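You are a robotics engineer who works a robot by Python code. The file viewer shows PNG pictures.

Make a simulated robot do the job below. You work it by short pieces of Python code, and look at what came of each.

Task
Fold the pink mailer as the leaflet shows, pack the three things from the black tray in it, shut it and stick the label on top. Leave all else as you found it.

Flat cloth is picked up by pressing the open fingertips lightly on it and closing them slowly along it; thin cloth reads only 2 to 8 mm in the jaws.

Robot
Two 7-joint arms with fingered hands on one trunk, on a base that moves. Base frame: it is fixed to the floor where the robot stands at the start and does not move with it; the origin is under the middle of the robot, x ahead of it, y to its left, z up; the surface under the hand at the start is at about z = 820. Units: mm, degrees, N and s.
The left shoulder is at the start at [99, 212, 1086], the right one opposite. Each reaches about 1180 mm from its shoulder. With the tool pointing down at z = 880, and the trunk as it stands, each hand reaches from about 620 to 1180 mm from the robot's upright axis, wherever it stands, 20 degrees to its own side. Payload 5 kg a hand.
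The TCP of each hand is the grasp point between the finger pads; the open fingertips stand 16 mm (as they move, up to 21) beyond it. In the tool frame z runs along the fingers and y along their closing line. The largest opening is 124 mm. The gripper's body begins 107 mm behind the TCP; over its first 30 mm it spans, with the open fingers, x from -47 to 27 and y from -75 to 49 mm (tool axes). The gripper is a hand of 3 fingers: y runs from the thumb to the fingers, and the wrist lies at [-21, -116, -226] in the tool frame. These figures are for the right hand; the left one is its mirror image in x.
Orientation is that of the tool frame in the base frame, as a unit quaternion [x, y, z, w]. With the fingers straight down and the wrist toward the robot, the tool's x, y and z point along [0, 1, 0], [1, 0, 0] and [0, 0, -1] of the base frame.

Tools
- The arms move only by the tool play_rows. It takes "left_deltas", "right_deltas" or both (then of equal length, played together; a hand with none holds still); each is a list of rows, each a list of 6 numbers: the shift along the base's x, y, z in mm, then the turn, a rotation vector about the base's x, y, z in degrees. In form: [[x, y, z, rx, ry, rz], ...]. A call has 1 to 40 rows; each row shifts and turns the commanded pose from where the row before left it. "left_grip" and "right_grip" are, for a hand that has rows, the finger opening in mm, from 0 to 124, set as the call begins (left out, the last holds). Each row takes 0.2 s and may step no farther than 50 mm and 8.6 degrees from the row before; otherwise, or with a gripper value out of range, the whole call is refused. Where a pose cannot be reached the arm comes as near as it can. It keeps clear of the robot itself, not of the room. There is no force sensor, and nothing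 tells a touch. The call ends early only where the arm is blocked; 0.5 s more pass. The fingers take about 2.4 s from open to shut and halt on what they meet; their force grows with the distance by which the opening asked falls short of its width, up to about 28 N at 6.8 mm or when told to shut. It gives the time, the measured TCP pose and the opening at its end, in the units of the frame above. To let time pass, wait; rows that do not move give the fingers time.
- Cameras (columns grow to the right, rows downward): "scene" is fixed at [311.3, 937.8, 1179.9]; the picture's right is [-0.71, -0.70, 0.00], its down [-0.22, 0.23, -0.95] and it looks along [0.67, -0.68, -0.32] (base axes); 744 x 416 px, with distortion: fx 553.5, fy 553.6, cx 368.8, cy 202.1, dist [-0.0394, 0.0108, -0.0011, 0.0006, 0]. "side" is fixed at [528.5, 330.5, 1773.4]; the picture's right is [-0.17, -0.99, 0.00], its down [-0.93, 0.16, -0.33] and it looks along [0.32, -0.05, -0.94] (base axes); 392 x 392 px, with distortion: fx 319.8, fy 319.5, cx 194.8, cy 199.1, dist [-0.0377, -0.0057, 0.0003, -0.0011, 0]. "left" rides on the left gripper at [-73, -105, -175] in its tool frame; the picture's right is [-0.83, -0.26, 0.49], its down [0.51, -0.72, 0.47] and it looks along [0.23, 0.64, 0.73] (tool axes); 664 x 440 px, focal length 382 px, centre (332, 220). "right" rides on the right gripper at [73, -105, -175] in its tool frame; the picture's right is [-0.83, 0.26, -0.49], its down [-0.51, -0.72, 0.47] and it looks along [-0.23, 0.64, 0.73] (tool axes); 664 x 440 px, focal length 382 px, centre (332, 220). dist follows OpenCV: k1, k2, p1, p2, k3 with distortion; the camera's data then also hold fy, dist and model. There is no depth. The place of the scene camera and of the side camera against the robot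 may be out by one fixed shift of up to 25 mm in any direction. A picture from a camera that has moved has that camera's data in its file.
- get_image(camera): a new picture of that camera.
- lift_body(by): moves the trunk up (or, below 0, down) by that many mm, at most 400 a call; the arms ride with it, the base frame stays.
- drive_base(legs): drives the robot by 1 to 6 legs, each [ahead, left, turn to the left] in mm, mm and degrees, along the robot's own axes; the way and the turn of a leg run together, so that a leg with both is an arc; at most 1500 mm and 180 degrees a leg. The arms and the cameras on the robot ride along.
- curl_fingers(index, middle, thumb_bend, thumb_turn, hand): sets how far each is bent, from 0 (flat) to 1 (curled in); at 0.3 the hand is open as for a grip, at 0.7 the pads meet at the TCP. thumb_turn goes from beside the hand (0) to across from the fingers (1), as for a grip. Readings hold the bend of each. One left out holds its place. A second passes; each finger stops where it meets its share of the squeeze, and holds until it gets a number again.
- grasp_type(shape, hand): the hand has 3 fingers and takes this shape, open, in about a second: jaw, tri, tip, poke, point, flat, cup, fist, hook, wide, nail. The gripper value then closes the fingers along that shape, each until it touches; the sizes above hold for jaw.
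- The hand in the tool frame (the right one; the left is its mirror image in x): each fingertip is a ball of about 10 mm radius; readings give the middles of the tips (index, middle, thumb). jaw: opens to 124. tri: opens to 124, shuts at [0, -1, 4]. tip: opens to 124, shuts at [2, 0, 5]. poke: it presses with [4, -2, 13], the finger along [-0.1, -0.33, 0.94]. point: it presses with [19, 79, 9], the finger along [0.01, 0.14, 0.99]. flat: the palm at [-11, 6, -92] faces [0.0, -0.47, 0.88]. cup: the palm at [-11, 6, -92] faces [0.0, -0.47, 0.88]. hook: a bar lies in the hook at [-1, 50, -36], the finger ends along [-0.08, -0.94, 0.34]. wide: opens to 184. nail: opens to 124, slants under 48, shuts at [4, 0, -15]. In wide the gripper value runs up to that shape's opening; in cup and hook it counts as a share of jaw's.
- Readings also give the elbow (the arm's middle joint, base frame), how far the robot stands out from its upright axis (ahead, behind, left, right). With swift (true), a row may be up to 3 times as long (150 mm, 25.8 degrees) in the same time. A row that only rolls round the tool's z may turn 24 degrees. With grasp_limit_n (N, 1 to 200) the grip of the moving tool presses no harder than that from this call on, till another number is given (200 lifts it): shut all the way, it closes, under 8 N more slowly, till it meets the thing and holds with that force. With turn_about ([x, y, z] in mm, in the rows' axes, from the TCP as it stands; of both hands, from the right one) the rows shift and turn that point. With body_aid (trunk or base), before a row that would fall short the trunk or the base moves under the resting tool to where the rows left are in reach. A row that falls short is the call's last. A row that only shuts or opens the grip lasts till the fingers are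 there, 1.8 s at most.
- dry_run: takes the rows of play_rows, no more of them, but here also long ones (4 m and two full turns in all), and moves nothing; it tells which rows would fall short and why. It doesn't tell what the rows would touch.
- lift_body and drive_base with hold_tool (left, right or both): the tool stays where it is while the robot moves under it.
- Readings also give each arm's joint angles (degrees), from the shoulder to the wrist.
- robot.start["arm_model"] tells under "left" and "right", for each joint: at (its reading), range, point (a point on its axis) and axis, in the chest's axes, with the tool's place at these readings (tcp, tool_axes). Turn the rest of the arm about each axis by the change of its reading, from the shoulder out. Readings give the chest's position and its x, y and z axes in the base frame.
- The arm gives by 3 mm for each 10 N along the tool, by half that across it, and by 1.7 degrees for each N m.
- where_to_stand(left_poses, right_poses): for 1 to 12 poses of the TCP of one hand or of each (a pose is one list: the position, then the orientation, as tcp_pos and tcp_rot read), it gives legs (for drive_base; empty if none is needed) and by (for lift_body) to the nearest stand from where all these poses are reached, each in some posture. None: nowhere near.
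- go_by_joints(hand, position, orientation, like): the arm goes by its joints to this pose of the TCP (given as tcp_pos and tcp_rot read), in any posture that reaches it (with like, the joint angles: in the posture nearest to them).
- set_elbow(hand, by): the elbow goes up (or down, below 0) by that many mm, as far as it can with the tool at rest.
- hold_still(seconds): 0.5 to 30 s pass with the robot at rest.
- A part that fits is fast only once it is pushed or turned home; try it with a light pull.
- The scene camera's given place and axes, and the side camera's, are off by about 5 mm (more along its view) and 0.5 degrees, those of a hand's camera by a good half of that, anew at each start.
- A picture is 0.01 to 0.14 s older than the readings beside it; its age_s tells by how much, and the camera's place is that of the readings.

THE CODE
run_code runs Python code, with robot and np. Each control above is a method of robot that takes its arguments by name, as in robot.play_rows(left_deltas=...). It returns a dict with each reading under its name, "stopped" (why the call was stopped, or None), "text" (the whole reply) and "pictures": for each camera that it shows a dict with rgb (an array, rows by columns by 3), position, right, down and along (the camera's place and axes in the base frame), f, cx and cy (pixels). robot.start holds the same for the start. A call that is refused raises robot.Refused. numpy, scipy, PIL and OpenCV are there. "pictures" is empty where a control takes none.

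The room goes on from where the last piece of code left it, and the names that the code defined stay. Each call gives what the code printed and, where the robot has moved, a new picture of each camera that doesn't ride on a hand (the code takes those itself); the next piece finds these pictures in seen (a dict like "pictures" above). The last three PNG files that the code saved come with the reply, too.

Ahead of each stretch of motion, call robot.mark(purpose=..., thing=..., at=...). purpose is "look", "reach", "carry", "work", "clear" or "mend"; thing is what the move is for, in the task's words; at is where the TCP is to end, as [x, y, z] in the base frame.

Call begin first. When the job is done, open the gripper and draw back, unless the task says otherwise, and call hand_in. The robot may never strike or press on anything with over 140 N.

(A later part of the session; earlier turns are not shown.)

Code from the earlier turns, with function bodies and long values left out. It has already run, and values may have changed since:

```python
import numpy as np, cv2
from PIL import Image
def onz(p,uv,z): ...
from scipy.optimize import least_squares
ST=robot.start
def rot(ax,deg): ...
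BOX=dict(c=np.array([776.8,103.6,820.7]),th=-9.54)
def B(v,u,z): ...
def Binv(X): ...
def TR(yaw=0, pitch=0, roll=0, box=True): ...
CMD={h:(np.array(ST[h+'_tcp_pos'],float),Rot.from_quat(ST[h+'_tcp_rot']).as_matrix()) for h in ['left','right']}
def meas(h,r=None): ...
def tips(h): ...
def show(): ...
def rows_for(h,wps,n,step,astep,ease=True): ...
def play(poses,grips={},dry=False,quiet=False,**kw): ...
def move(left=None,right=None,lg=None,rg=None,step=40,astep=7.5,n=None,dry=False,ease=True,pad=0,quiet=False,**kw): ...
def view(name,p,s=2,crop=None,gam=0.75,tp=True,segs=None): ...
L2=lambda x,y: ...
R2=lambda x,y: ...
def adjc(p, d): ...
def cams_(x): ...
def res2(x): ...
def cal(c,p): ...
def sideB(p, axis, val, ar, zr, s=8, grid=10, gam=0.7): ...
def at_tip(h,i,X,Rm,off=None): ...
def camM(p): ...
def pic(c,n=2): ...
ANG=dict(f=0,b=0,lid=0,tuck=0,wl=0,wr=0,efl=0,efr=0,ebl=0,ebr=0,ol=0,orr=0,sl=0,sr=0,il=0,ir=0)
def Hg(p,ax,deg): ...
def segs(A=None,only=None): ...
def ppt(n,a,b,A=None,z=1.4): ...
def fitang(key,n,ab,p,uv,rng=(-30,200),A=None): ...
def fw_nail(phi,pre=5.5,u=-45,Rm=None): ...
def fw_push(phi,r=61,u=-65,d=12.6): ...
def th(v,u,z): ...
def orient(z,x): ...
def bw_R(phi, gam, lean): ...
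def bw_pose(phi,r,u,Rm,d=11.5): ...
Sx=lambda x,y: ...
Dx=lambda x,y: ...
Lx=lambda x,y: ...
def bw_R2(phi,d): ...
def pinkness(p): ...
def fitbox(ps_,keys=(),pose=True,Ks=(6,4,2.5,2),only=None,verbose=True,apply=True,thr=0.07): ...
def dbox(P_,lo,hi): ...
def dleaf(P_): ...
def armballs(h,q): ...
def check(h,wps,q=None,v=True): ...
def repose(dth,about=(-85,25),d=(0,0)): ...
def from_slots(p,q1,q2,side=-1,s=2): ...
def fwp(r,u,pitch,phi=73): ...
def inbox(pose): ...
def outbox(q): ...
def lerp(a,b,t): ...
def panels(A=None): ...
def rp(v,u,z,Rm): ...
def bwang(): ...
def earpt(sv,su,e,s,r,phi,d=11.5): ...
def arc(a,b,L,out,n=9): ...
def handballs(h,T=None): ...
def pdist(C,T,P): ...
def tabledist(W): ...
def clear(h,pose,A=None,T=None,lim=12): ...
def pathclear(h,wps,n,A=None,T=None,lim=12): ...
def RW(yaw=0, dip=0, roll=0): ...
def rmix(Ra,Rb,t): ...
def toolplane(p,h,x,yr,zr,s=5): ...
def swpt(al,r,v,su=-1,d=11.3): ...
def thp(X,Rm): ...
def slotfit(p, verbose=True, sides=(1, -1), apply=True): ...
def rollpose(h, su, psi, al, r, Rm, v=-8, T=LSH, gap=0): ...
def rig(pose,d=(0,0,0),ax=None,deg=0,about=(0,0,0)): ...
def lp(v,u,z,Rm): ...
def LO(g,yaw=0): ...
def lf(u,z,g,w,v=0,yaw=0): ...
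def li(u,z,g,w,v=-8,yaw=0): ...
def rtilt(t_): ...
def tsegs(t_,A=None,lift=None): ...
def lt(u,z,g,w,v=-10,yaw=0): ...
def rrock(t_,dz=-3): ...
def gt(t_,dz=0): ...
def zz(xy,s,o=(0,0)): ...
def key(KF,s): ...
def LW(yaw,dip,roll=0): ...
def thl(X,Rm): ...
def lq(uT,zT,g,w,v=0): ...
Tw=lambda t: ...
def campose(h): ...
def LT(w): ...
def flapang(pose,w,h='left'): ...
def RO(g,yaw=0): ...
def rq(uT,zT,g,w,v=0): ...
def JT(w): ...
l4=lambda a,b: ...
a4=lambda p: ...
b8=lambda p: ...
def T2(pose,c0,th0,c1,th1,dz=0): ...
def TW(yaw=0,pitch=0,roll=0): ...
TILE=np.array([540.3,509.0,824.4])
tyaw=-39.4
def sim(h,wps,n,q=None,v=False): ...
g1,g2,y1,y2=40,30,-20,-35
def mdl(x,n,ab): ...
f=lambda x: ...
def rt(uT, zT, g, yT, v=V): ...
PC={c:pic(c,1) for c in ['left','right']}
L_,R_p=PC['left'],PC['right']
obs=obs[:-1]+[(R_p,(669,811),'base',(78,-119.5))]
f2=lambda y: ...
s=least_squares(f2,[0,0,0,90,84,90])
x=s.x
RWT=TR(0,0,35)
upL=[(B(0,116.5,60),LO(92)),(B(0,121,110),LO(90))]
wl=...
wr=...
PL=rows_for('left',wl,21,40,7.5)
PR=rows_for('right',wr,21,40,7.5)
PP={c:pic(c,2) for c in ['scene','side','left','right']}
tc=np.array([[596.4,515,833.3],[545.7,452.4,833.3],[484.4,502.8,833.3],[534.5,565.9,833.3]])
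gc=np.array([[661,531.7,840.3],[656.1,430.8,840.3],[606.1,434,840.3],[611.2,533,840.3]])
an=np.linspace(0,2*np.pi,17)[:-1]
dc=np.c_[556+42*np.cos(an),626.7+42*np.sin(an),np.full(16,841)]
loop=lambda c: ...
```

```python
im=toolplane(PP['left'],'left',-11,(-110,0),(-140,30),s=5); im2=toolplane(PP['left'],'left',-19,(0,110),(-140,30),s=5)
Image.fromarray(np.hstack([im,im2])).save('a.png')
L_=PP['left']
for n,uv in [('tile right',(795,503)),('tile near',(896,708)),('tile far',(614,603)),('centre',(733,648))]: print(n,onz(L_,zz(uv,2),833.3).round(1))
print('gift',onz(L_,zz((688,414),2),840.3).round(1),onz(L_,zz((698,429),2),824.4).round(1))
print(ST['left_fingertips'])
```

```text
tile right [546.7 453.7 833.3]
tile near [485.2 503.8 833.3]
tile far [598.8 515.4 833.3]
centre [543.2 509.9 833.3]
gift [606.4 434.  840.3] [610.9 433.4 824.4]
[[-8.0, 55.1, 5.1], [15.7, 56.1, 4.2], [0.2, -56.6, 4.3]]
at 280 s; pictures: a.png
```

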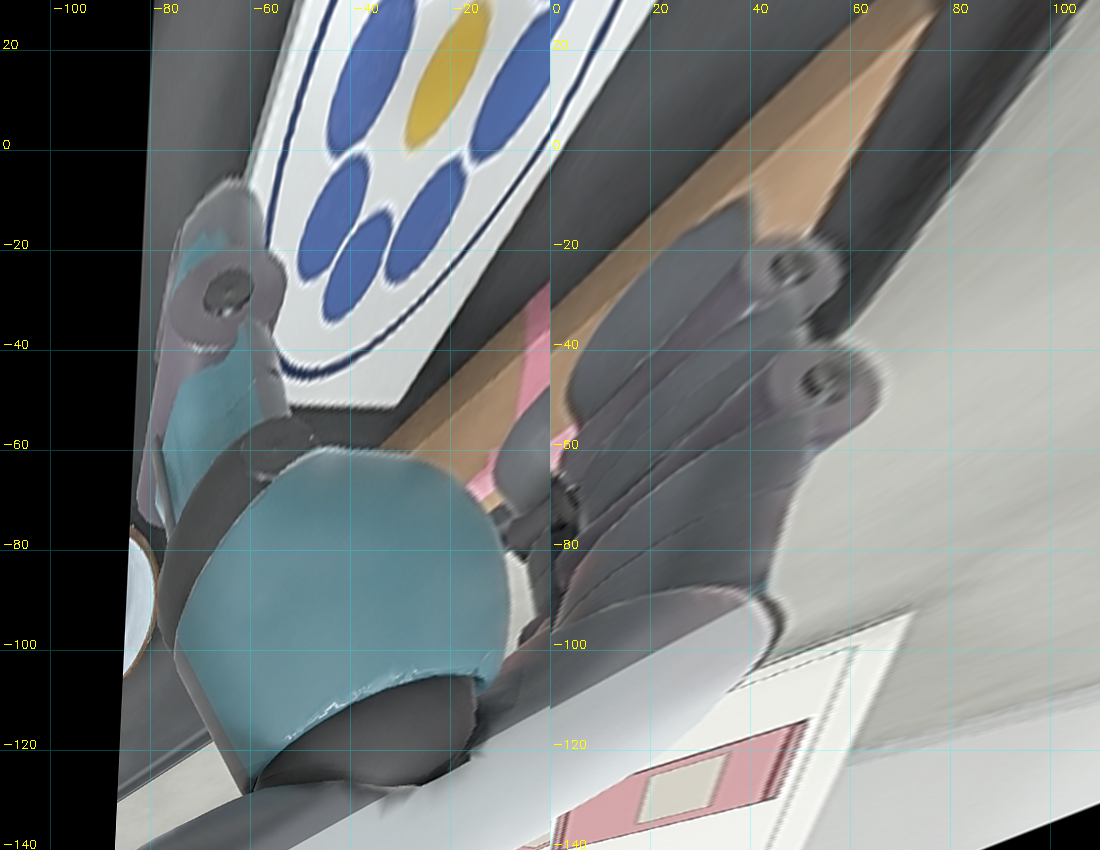

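```python
for uv in [(1005,540),(935,700),(868,850)]: print('rim inner top',onz(L_,zz(uv,2),834).round(1))
view('a.png',L_,4,crop=(290,230,540,440),tp=False)
```

```text
rim inner top [475.  443.7 834. ]
rim inner top [475.7 496.9 834. ]
rim inner top [476.8 542.2 834. ]
at 280 s; pictures: a.png
```

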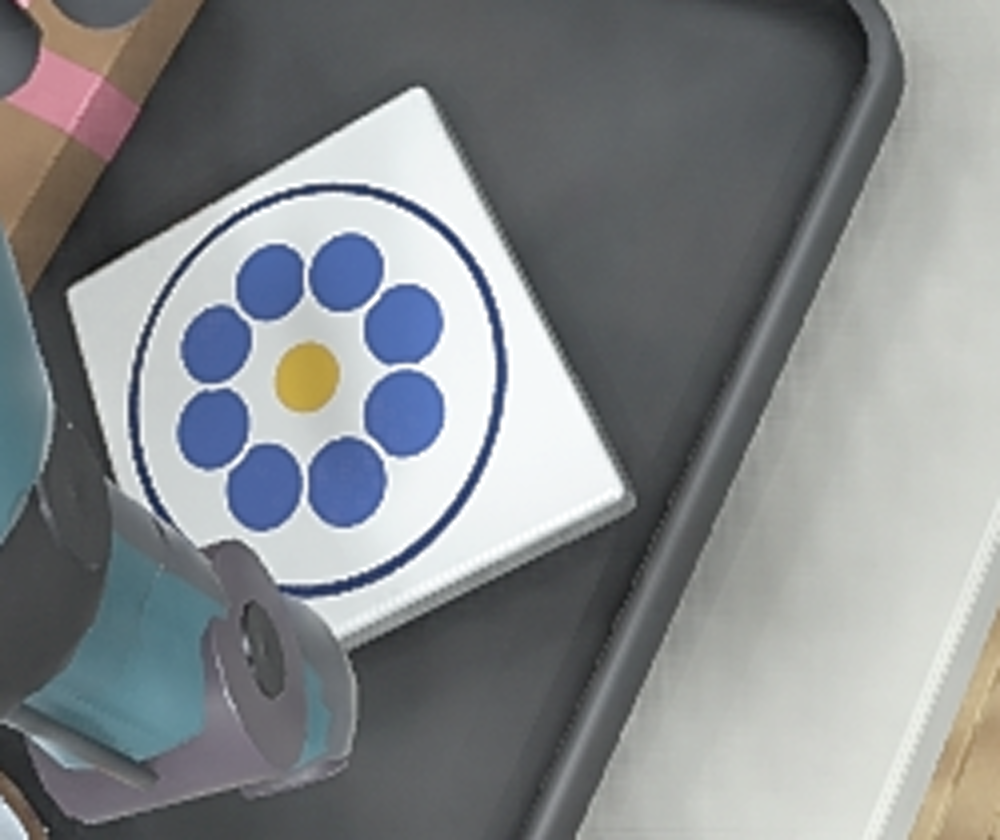

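```python
cs=[onz(L_,zz(uv,4,(290,230)),833.5) for uv in [(420,90),(620,493),(68,293)]]; print(np.round(cs,1), np.degrees(np.arctan2(*(cs[0]-cs[1])[1::-1])), np.degrees(np.arctan2(*(cs[2]-cs[0])[1::-1]))-90)
TILE=np.array([542.3,510.0,824.4]); Rt=TW(-39.8)
gp=TILE-Rt@[2,0,0]+[0,1.2,0]
robot.mark(purpose='reach',thing='tile',at=(gp+[0,0,16]).tolist())
play({'left':[(gp+[0,0,z_],Rt) for z_ in (58,36,22,16)]},quiet=False)
play({'left':[CMD['left']]},{'left':60},grasp_limit_n=14)
print(ST['left_fingertips'])
PP={c:pic(c,1) for c in ['left']}
view('a.png',PP['left'],3,crop=(230,150,560,440))
```

```text
[[548.2 455.  833.5]
 [487.  504.2 833.5]
 [598.  516.5 833.5]] -38.79907811563216 -38.97100983156186
t 281.1
left box [-111.9  467.1   21.1] err [ 1.4 -0.5  0.7] [-0.2 -0.1  0.2] w 94.1 tips [[-74.5, 425.7, 16.2], [-58.6, 443.4, 17.1], [-155.3, 503.4, 16.6]] elb [89.5, 689.3, 1278.8] q [46.0, 88.0, -56.0, 105.0, 107.0, -29.0, -41.0]
right box [  36.6 -241.   190. ] err [ 1.6 -1.   0. ] [ 0.1  0.  -0.2] w 78.9 tips [[85.5, -231.2, 191.2], [86.6, -252.2, 176.7], [-14.2, -239.0, 186.5]] elb [225.2, -577.0, 1056.5] q [48.0, 52.0, -27.0, 115.0, 62.0, -60.0, 50.0]
t 282.4
left box [-112.1  467.2   20.8] err [ 1.2 -0.4  0.4] [-0.2  0.1  0.2] w 74.0 tips [[-82.7, 430.7, 15.5], [-65.9, 450.5, 15.5], [-149.7, 497.8, 16.9]] elb [89.5, 689.3, 1278.8] q [46.0, 88.0, -56.0, 105.0, 107.0, -29.0, -40.0]
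right box [  36.7 -240.9  189.7] err [ 1.7 -0.9 -0.3] [ 0.1  0.  -0.2] w 78.9 tips [[85.6, -231.1, 190.9], [86.7, -252.1, 176.4], [-14.1, -238.9, 186.2]] elb [225.2, -577.0, 1056.5] q [48.0, 52.0, -27.0, 115.0, 62.0, -60.0, 50.0]
[[-9.3, 45.9, 5.4], [16.6, 46.2, 5.3], [-0.4, -48.5, 3.9]]
at 282 s; pictures: scene, side, a.png
```

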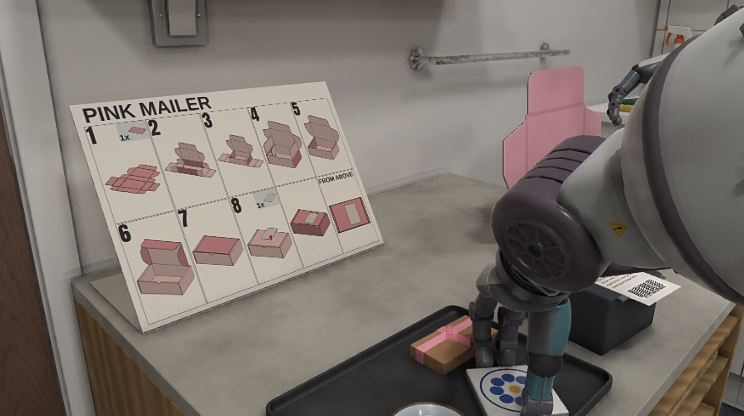

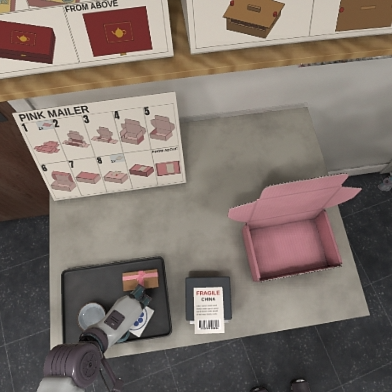

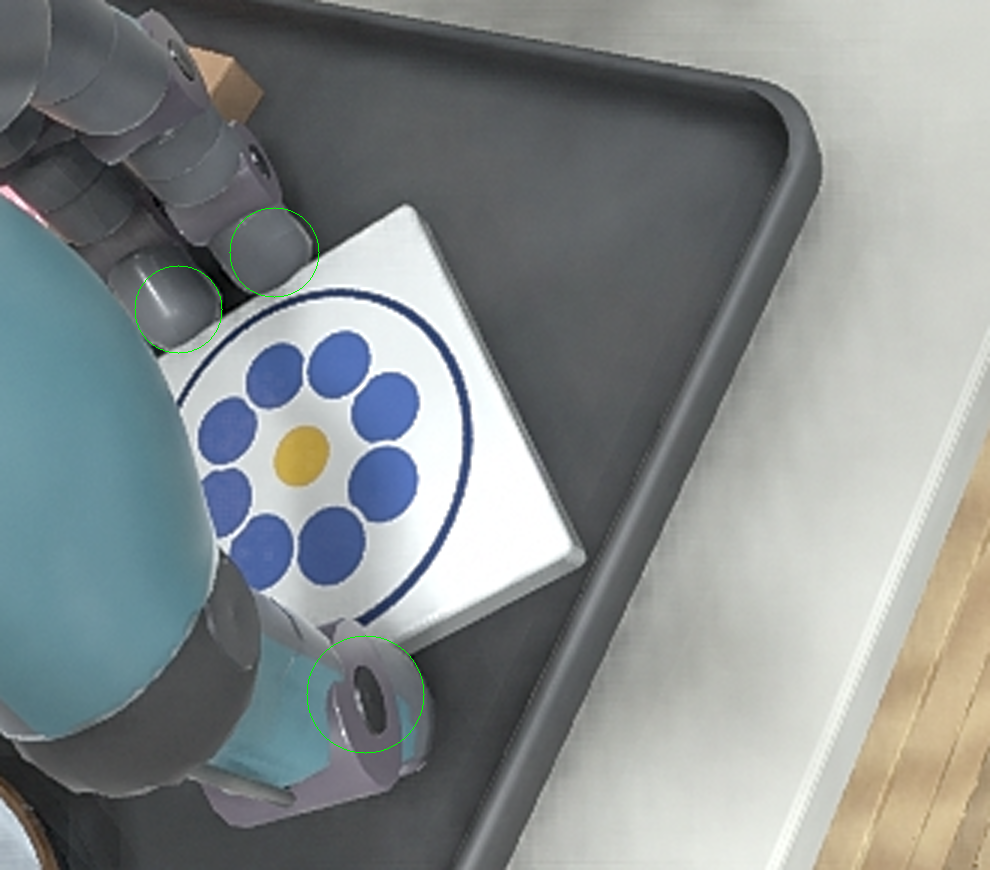

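```python
robot.mark(purpose='carry',thing='tile',at=B(0,36,18).tolist())
play({'left':[(gp+[0,0,z_],Rt) for z_ in (20,28,42)]})
print(ST['left_fingertips'])
P2_={c:pic(c,1) for c in ['left']}
view('a.png',P2_['left'],3,crop=(230,150,560,440))
```

```text
t 283.4
left box [-113.3  466.7   44.8] err [-0.  -0.9 -1.6] [-0.2  0.1  0.2] w 73.8 tips [[-84.5, 431.2, 40.0], [-67.1, 450.0, 39.5], [-150.9, 497.3, 40.9]] elb [83.0, 688.4, 1294.3] q [47.0, 90.0, -55.0, 107.0, 107.0, -31.0, -39.0]
right box [  36.6 -241.   189.6] err [ 1.6 -1.  -0.4] [ 0.1  0.2 -0.1] w 78.9 tips [[85.5, -231.2, 190.7], [86.5, -252.2, 176.2], [-14.2, -239.1, 186.3]] elb [225.1, -583.4, 1055.2] q [48.0, 52.0, -27.0, 115.0, 62.0, -60.0, 50.0]
[[-8.9, 44.8, 4.9], [16.6, 46.2, 5.3], [-0.4, -48.5, 3.9]]
at 283 s; pictures: scene, side, a.png
```

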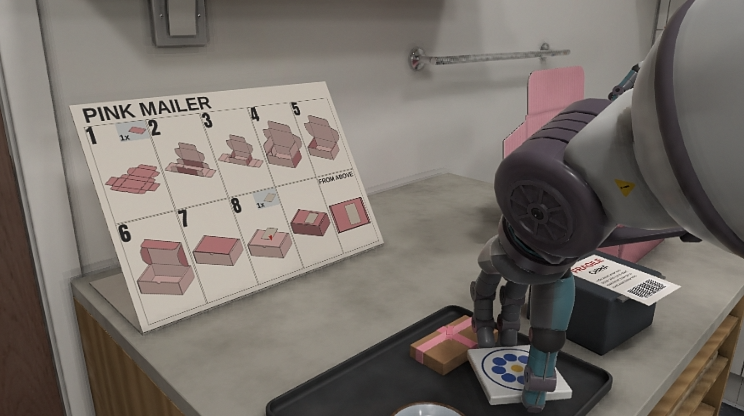

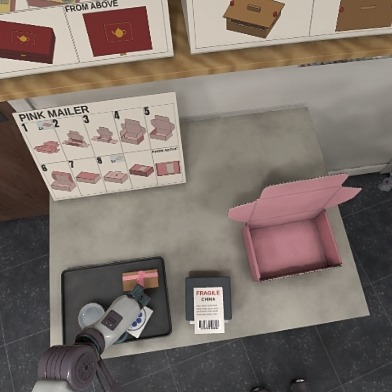

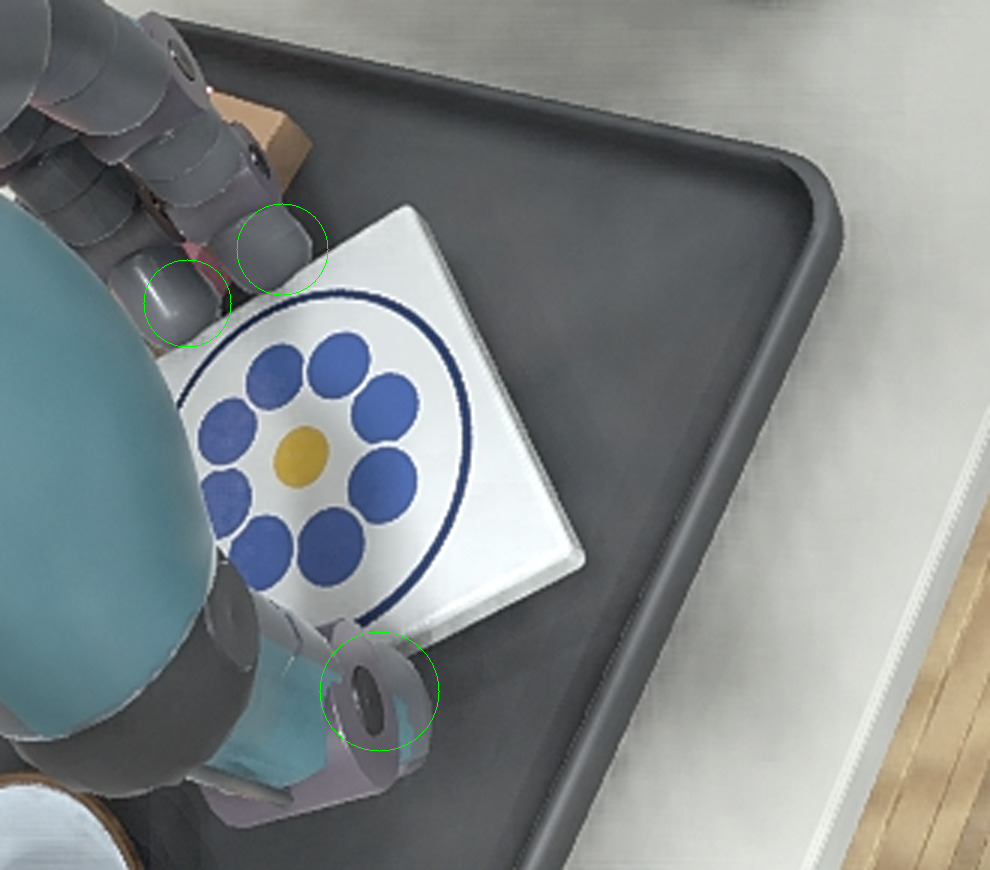

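```python
Rp=LO(90)
wl=[(gp+[6,-10,100],rmix(Rt,Rp,.1)),(np.array([575,380,962.]),rmix(Rt,Rp,.45)),(B(-25,130,135),rmix(Rt,Rp,.9)),(B(-8,45,112),Rp),(B(-8,34,80),Rp)]
check('left',wl)
for k,p_ in enumerate(rows_for('left',wl,19,40,7.5)):
    c=clear('left',p_,None,JT(76),lim=14)
    if c: print(k,Binv(p_[0]).round(),c)
move(left=wl,n=19)
PP={c:pic(c,1) for c in ['left','right']}
view('a.png',PP['left'],2,segs=segs(only=['base','ol','or','f'])); view('c.png',PP['right'],2,segs=segs(only=['base','ol','or','f']))
```

```text
[-107.  458.  104.] [ 50.  92. -51. 108. 111. -38. -43.] err 0.0 elb [  77.  690. 1309.] {}
[-79. 338. 142.] [ 60.  80. -49. 112. 103. -55. -42.] err 0.0 elb [ 140.  677. 1237.] {}
[-25. 130. 135.] [ 73.  54. -57. 107.  95. -69. -43.] err 0.0 elb [ 308.  579. 1139.] {}
[ -8.  45. 112.] [ 75.  44. -61. 102.  91. -69. -43.] err 0.0 elb [ 361.  520. 1112.] {}
[-8. 34. 80.] [ 73.  43. -62. 101.  89. -67. -43.] err 0.0 elb [ 361.  511. 1098.] {}
t 287.7
left box [-8.3 32.2 79. ] err [-0.3 -1.8 -1. ] [-0.1  0.2  0.3] w 73.4 tips [[-17.0, -12.7, 74.2], [8.5, -14.0, 73.7], [-9.0, 80.6, 75.0]] elb [357.3, 504.5, 1083.7] q [71.0, 41.0, -59.0, 100.0, 87.0, -69.0, -43.0]
right box [  36.9 -240.9  189.8] err [ 1.9 -0.9 -0.2] [ 0.1  0.  -0.2] w 78.9 tips [[85.8, -231.1, 191.0], [86.9, -252.1, 176.5], [-13.9, -238.9, 186.3]] elb [225.3, -580.9, 1053.6] q [48.0, 52.0, -27.0, 115.0, 62.0, -60.0, 50.0]
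at 288 s; pictures: scene, side, a.png, c.png
```

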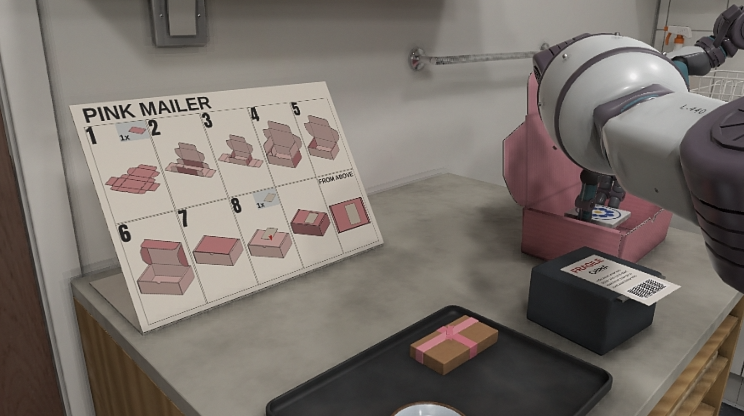

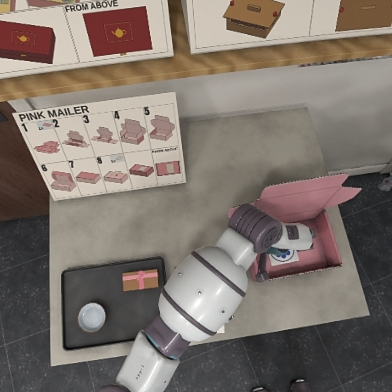

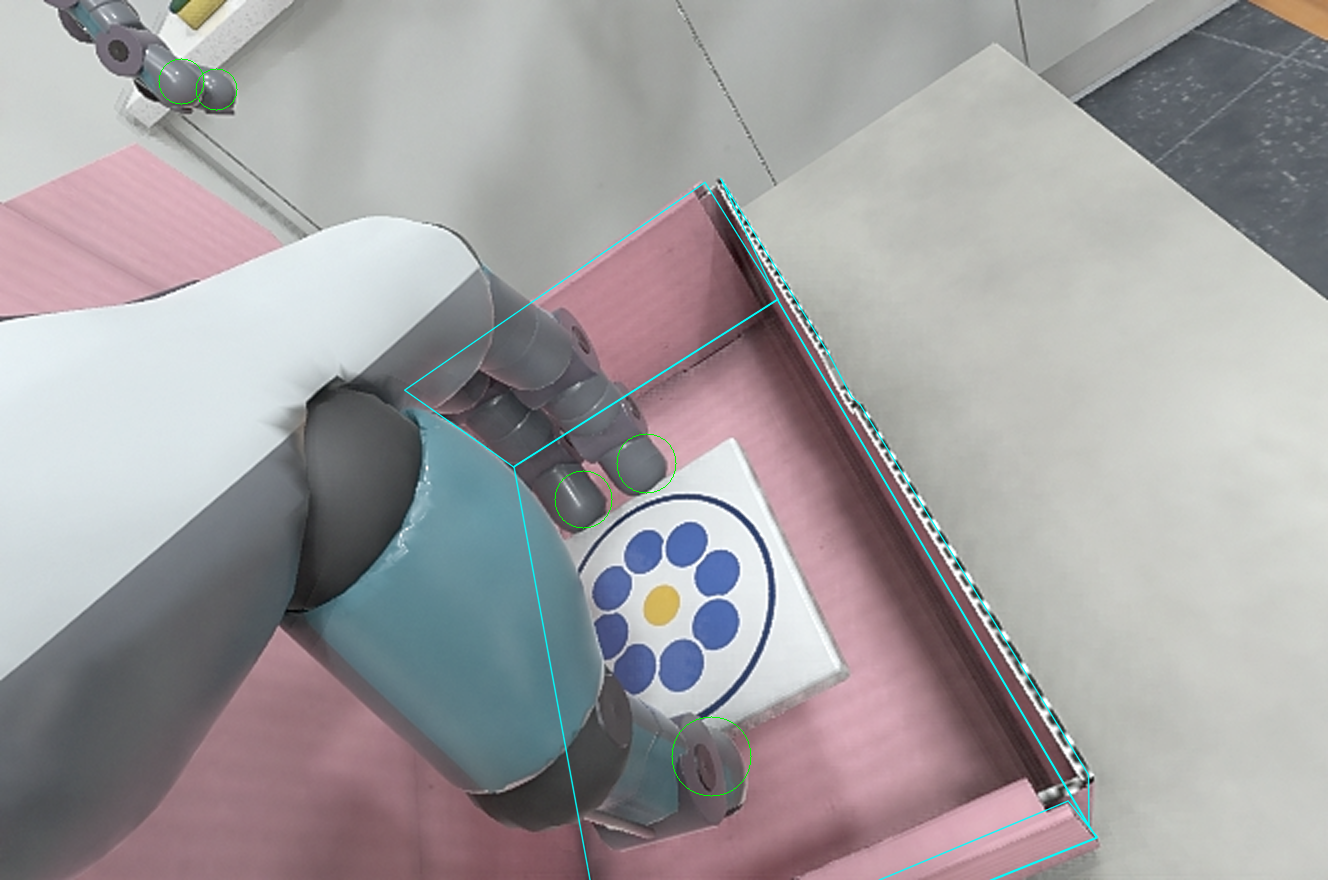

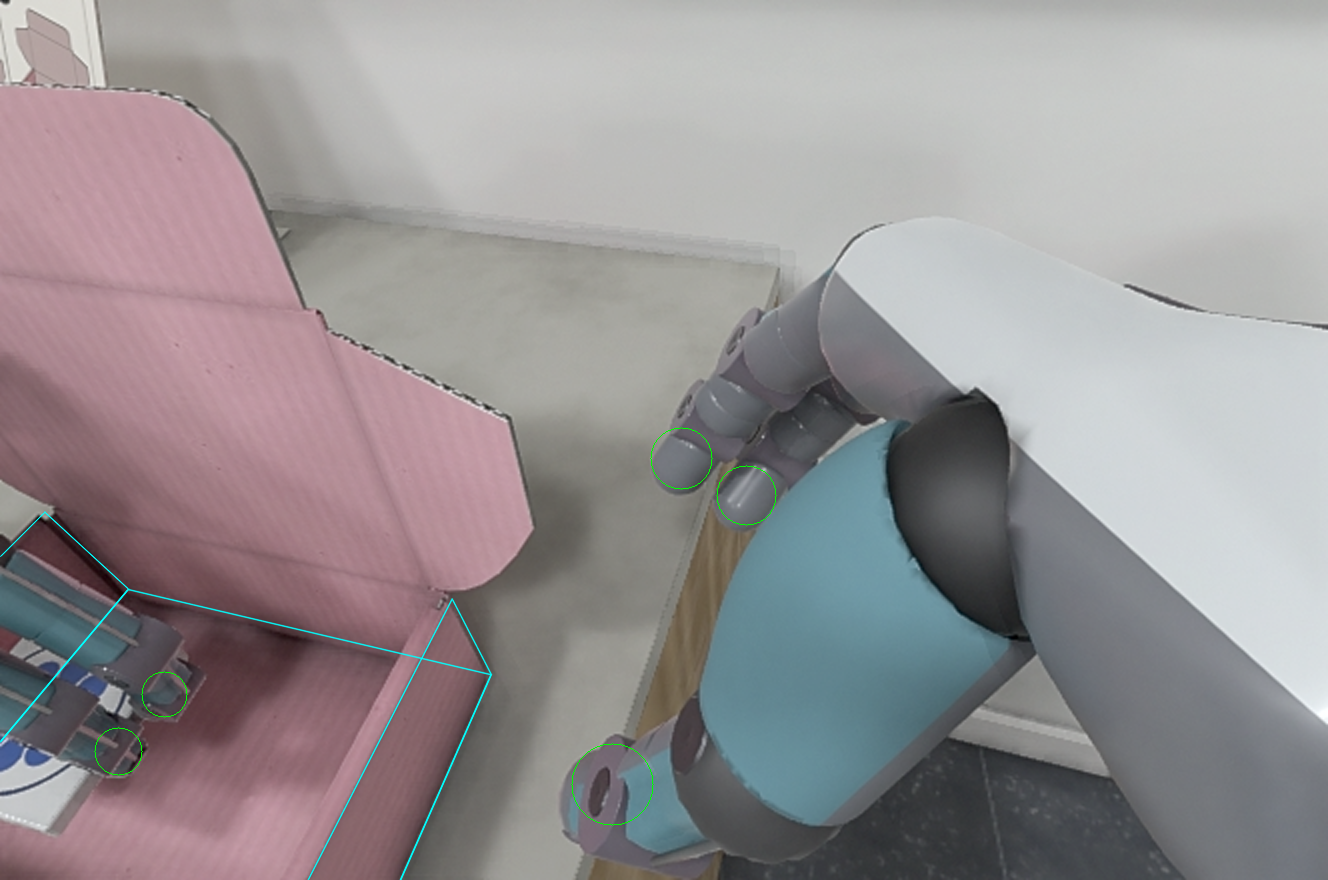

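```python
play({'left':[(B(-8,u_,z_),Rp) for u_,z_ in [(36,58),(37,36),(37.5,24),(37.5,18.6)]]})
robot.mark(purpose='clear',thing='tile',at=B(-8,34,100).tolist())
play({'left':[CMD['left']]},{'left':85})
PP={c:pic(c,1) for c in ['left','right']}
view('a.png',PP['left'],2); view('c.png',PP['right'],4,crop=(0,240,260,440))
```

```text
t 288.7
left box [-8.1 35.4 19.7] err [-0.1 -2.1  1.1] [-0.1  0.2  0.3] w 73.3 tips [[-16.8, -9.5, 14.9], [8.7, -10.8, 14.4], [-8.8, 83.8, 15.7]] elb [347.1, 502.4, 1062.8] q [68.0, 41.0, -61.0, 97.0, 86.0, -66.0, -47.0]
right box [  36.8 -240.9  190.1] err [ 1.8 -0.9  0.1] [ 0.1  0.  -0.2] w 78.9 tips [[85.7, -231.1, 191.3], [86.8, -252.1, 176.8], [-14.0, -238.9, 186.6]] elb [227.1, -580.7, 1055.3] q [49.0, 52.0, -27.0, 115.0, 62.0, -60.0, 50.0]
t 290.2
left box [-8.2 35.9 19.2] err [-0.2 -1.6  0.6] [-0.3 -0.   0.4] w 86.2 tips [[-16.3, -16.8, 15.1], [8.7, -15.7, 13.9], [-8.7, 90.6, 15.0]] elb [344.9, 504.1, 1064.0] q [68.0, 41.0, -61.0, 97.0, 86.0, -65.0, -48.0]
right box [  36.5 -240.6  189.9] err [ 1.5 -0.6 -0.1] [ 0.1  0.  -0.2] w 78.9 tips [[85.4, -230.8, 191.1], [86.5, -251.8, 176.6], [-14.3, -238.6, 186.4]] elb [227.1, -580.7, 1055.3] q [49.0, 52.0, -27.0, 115.0, 62.0, -60.0, 50.0]
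at 290 s; pictures: scene, side, a.png, c.png
```

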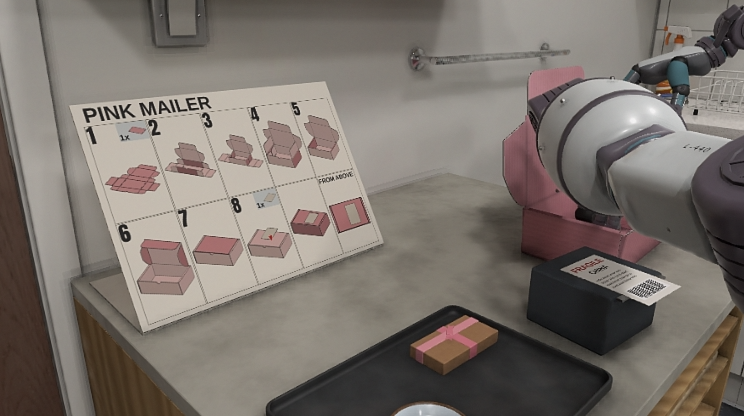

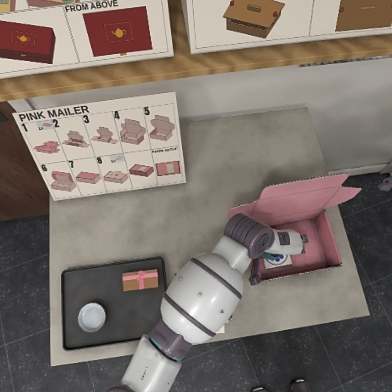

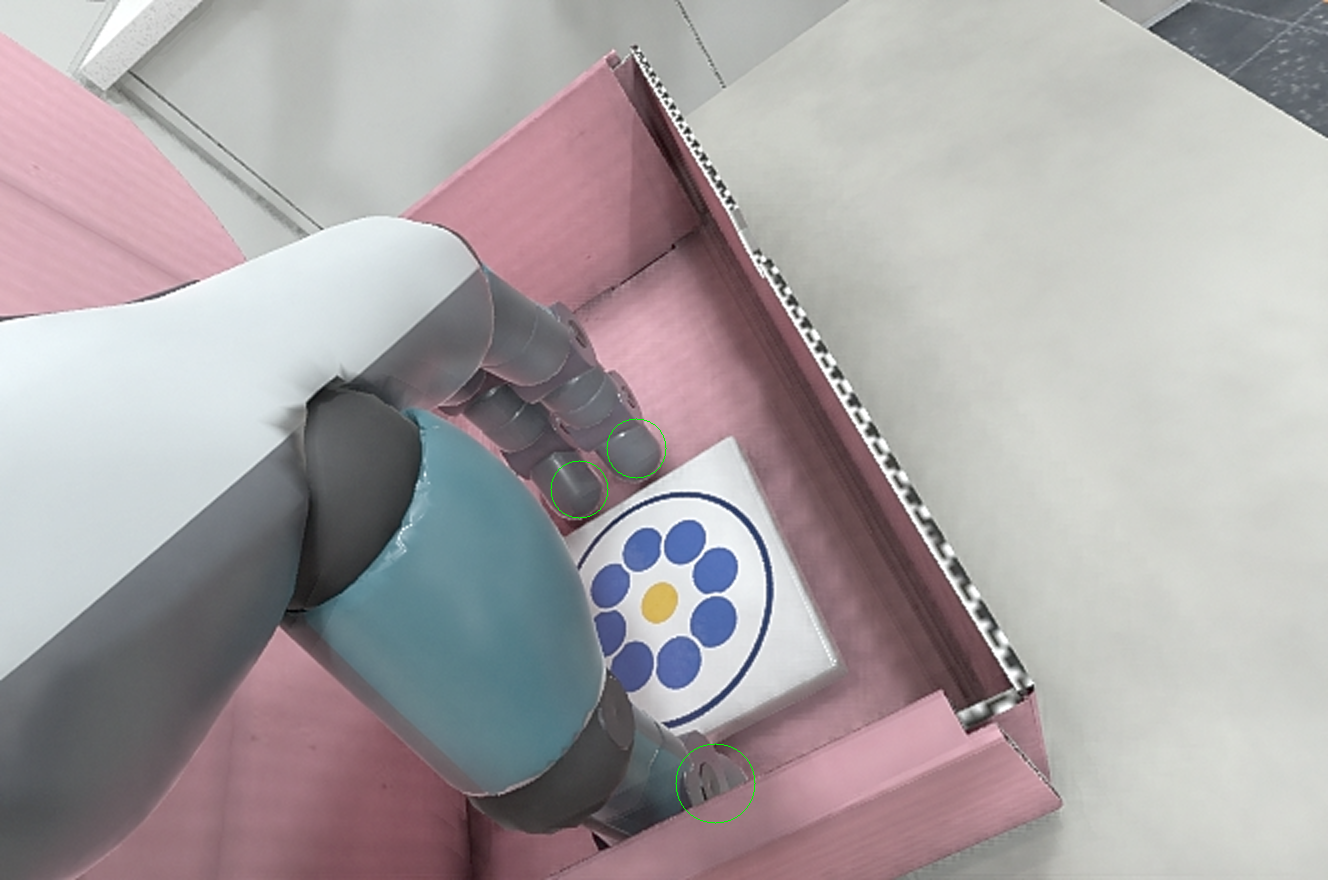

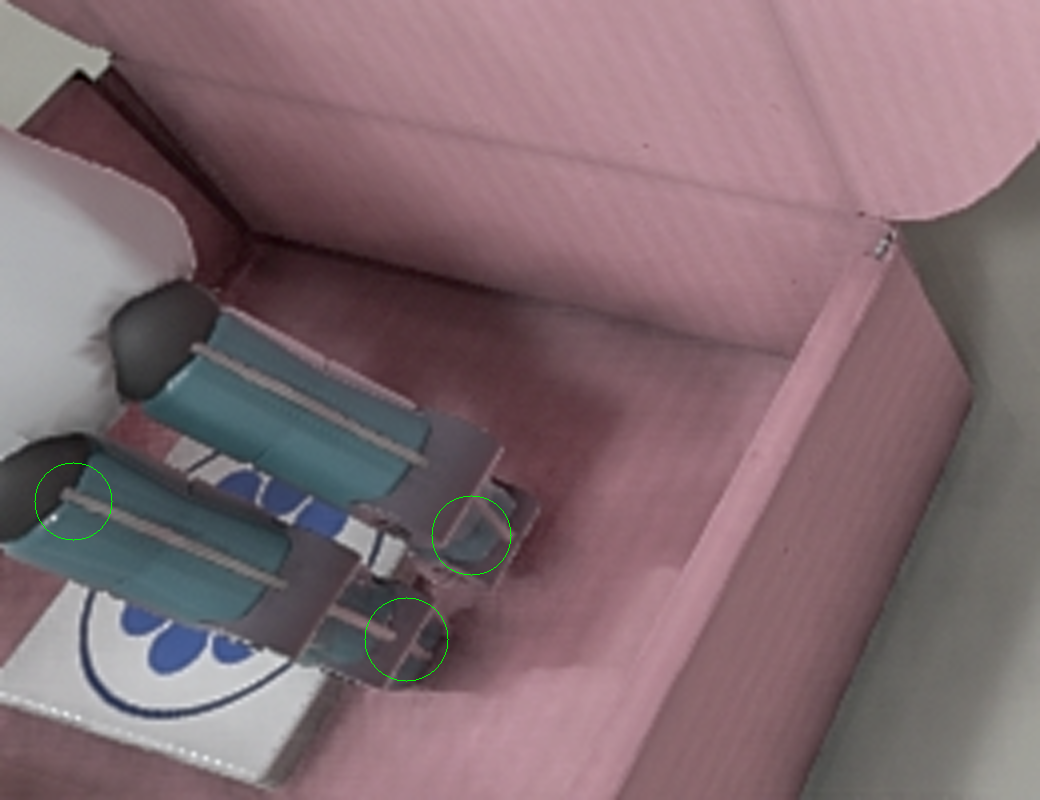

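```python
GIFT=np.array([633.6,482.4,824.4]); Rg=TW(-2.6)
wl=[(B(-8,35,55),Rp),(B(-10,38,108),Rp),(B(-30,140,135),rmix(Rp,Rg,.25)),(np.array([620,370,950.]),rmix(Rp,Rg,.8)),(GIFT+[-3,0,62],Rg)]
ps=rows_for('left',wl,20,40,7.5)
for k,p_ in enumerate(ps):
    c=clear('left',p_,None,JT(85 if k<2 else 62),lim=14)
    if c: print(k,Binv(p_[0]).round(),c)
check('left',wl)
play({'left':ps[:2]},quiet=True)
robot.mark(purpose='reach',thing='gift',at=(GIFT+[0,0,18]).tolist())
play({'left':ps[2:]},{'left':62})
PP={c:pic(c,1) for c in ['left','right','scene','side']}
view('a.png',PP['left'],2,segs=loop(gc)+loop(dc)); view('c.png',PP['right'],4,crop=(0,240,260,440))
```

```text
0 [-8. 36. 37.] {'efl': ('th6', 4), 'ebl': ('th6', 11), 'ol': ('th5', 4), 'il': ('th5', 0)}
1 [-9. 36. 69.] {'ol': ('th7', 13), 'il': ('th7', 8)}
[-8. 35. 55.] [ 70.  41. -60.  99.  87. -68. -45.] err 0.0 elb [ 353.  504. 1077.] {}
[-10.  38. 108.] [ 73.  42. -59. 102.  89. -71. -42.] err 0.0 elb [ 360.  512. 1097.] {}
[-30. 140. 135.] [ 69.  57. -54. 113.  84. -63. -23.] err 0.0 elb [ 278.  597. 1134.] {}
[-34. 328. 130.] [ 59.  77. -50. 119.  62. -51.  23.] err 0.0 elb [ 150.  672. 1218.] {}
[-24. 440.  66.] [ 53.  81. -51. 110.  54. -43.  37.] err 0.0 elb [ 125.  679. 1231.] {}
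t 295.0
left box [-22.2 438.   65.2] err [ 1.5 -2.2 -1.2] [0.1 0.1 0.1] w 62.0 tips [[17.8, 428.2, 60.2], [19.5, 451.8, 59.9], [-64.0, 439.7, 61.3]] elb [128.4, 680.9, 1231.3] q [52.0, 81.0, -50.0, 110.0, 53.0, -44.0, 38.0]
right box [  36.9 -240.9  189.8] err [ 1.9 -0.9 -0.2] [ 0.1  0.  -0.2] w 78.9 tips [[85.8, -231.1, 191.0], [86.9, -252.1, 176.5], [-13.9, -238.9, 186.3]] elb [227.1, -580.7, 1055.3] q [49.0, 52.0, -27.0, 115.0, 62.0, -60.0, 50.0]
at 295 s; pictures: scene, side, a.png, c.png
```

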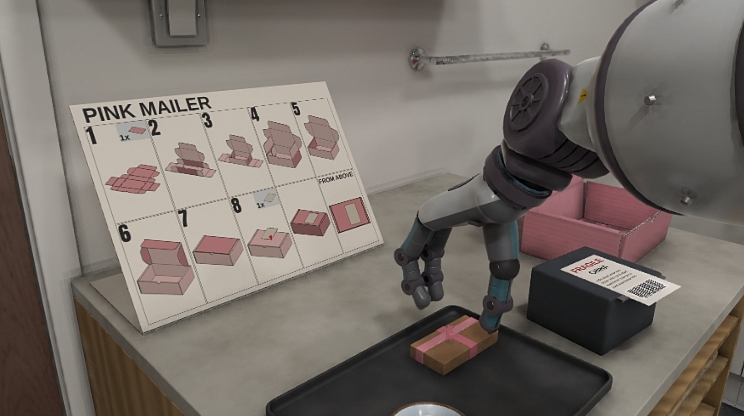

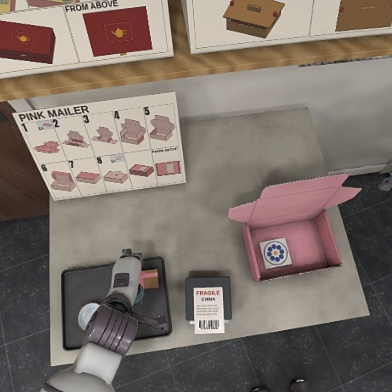

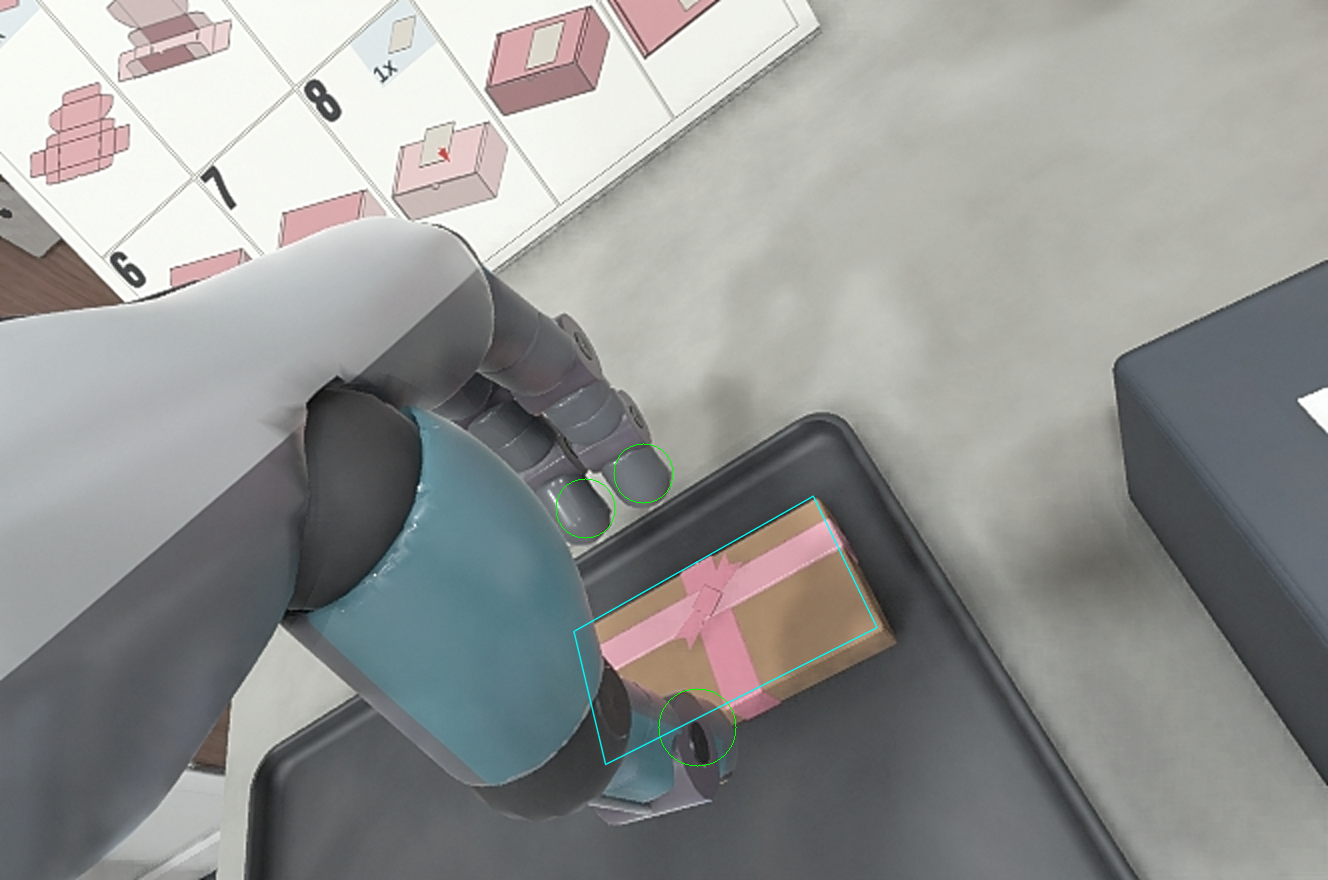

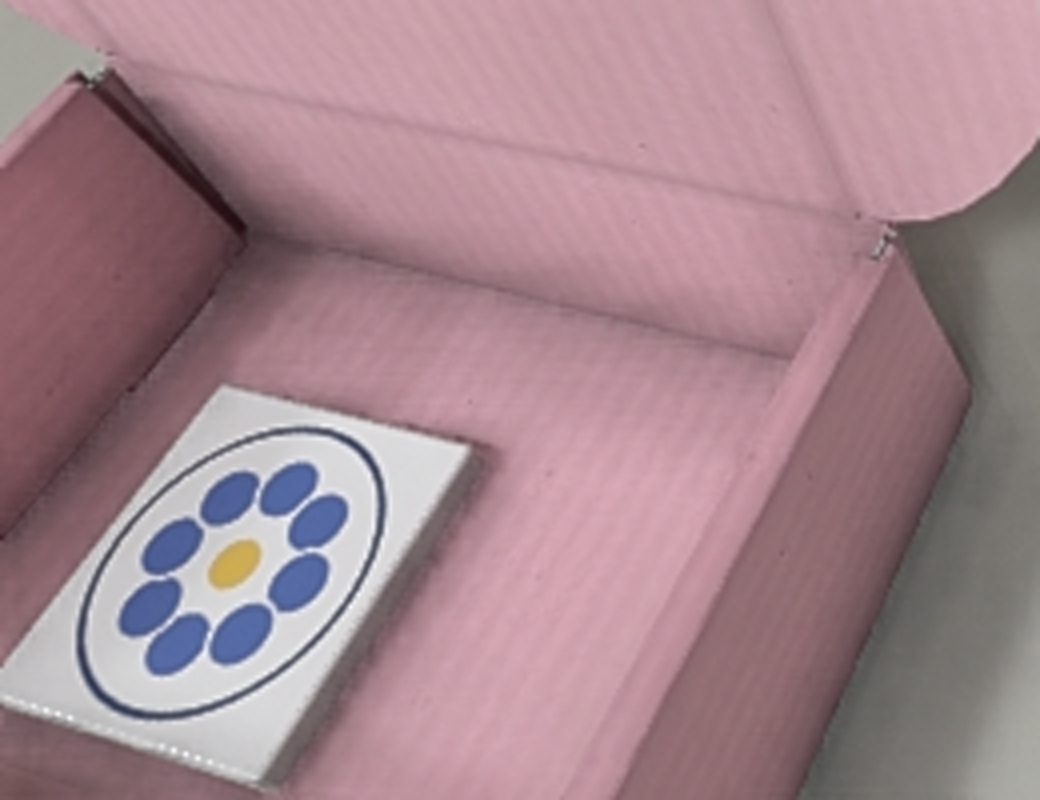

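```python
L_=PP['left']
print([onz(L_,zz(uv,2),840.3).round(1).tolist() for uv in [(819,498),(882,626)]],'rim',onz(L_,zz((690,497),2),834).round(1))
gp=np.array([630.6,481.8,824.4])
play({'left':[(gp+[0,0,z_],Rg) for z_ in (50,32,22,18)]},quiet=False)
play({'left':[CMD['left']]},{'left':36},grasp_limit_n=10)
print(ST['left_fingertips']); zpick=meas('left')[0][2]
P1_={c:pic(c,1) for c in ['left']}
robot.mark(purpose='carry',thing='gift',at=B(-3,-52,20).tolist())
play({'left':[(gp+[0,0,z_],Rg) for z_ in (23,34,55)]})
P2_={c:pic(c,1) for c in ['left']}
view('a.png',P1_['left'],3,crop=(230,150,560,440)); view('b.png',P2_['left'],3,crop=(230,150,560,440))
```

```text
[[654.1, 429.4, 840.3], [605.6, 432.4, 840.3]] rim [688.3 472.1 834. ]
t 296.1
left box [-24.2 437.6  21.6] err [-0.5 -2.  -0.8] [ 0.2  0.2 -0.2] w 62.0 tips [[15.7, 427.6, 16.6], [17.5, 451.2, 16.2], [-66.0, 439.5, 17.7]] elb [132.8, 673.5, 1207.1] q [49.0, 78.0, -51.0, 108.0, 49.0, -41.0, 39.0]
right box [  36.8 -240.9  189.8] err [ 1.8 -0.9 -0.2] [ 0.1  0.  -0.2] w 78.9 tips [[85.7, -231.1, 191.0], [86.8, -252.1, 176.5], [-14.0, -238.9, 186.3]] elb [227.1, -580.7, 1055.3] q [49.0, 52.0, -27.0, 115.0, 62.0, -60.0, 50.0]
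t 297.4
left box [-24.1 437.9  21.8] err [-0.4 -1.7 -0.6] [ 0.2  0.1 -0.2] w 45.7 tips [[7.3, 426.7, 16.8], [9.5, 452.1, 16.4], [-57.0, 439.6, 17.5]] elb [128.6, 675.7, 1209.8] q [49.0, 78.0, -51.0, 108.0, 49.0, -41.0, 39.0]
right box [  36.8 -240.9  189.8] err [ 1.8 -0.9 -0.2] [ 0.1  0.  -0.2] w 78.9 tips [[85.7, -231.1, 191.0], [86.8, -252.1, 176.5], [-14.0, -238.9, 186.3]] elb [227.1, -580.7, 1055.3] q [49.0, 52.0, -27.0, 115.0, 62.0, -60.0, 50.0]
[[-9.6, 31.9, 4.9], [15.8, 32.9, 5.4], [0.1, -32.9, 4.4]]
t 298.5
left box [-22.9 438.6  57.2] err [ 0.8 -1.  -2.2] [ 0.2  0.1 -0.2] w 45.4 tips [[8.5, 427.4, 52.2], [10.7, 452.8, 51.8], [-56.7, 440.4, 53.7]] elb [126.5, 680.1, 1226.6] q [50.0, 80.0, -50.0, 110.0, 52.0, -44.0, 38.0]
right box [  36.6 -241.   189.5] err [ 1.6 -1.  -0.5] [ 0.1  0.2 -0.1] w 78.9 tips [[85.5, -231.2, 190.6], [86.5, -252.2, 176.1], [-14.2, -239.1, 186.2]] elb [223.6, -584.2, 1052.5] q [49.0, 52.0, -27.0, 115.0, 62.0, -60.0, 50.0]
at 299 s; pictures: scene, side, a.png, b.png
```

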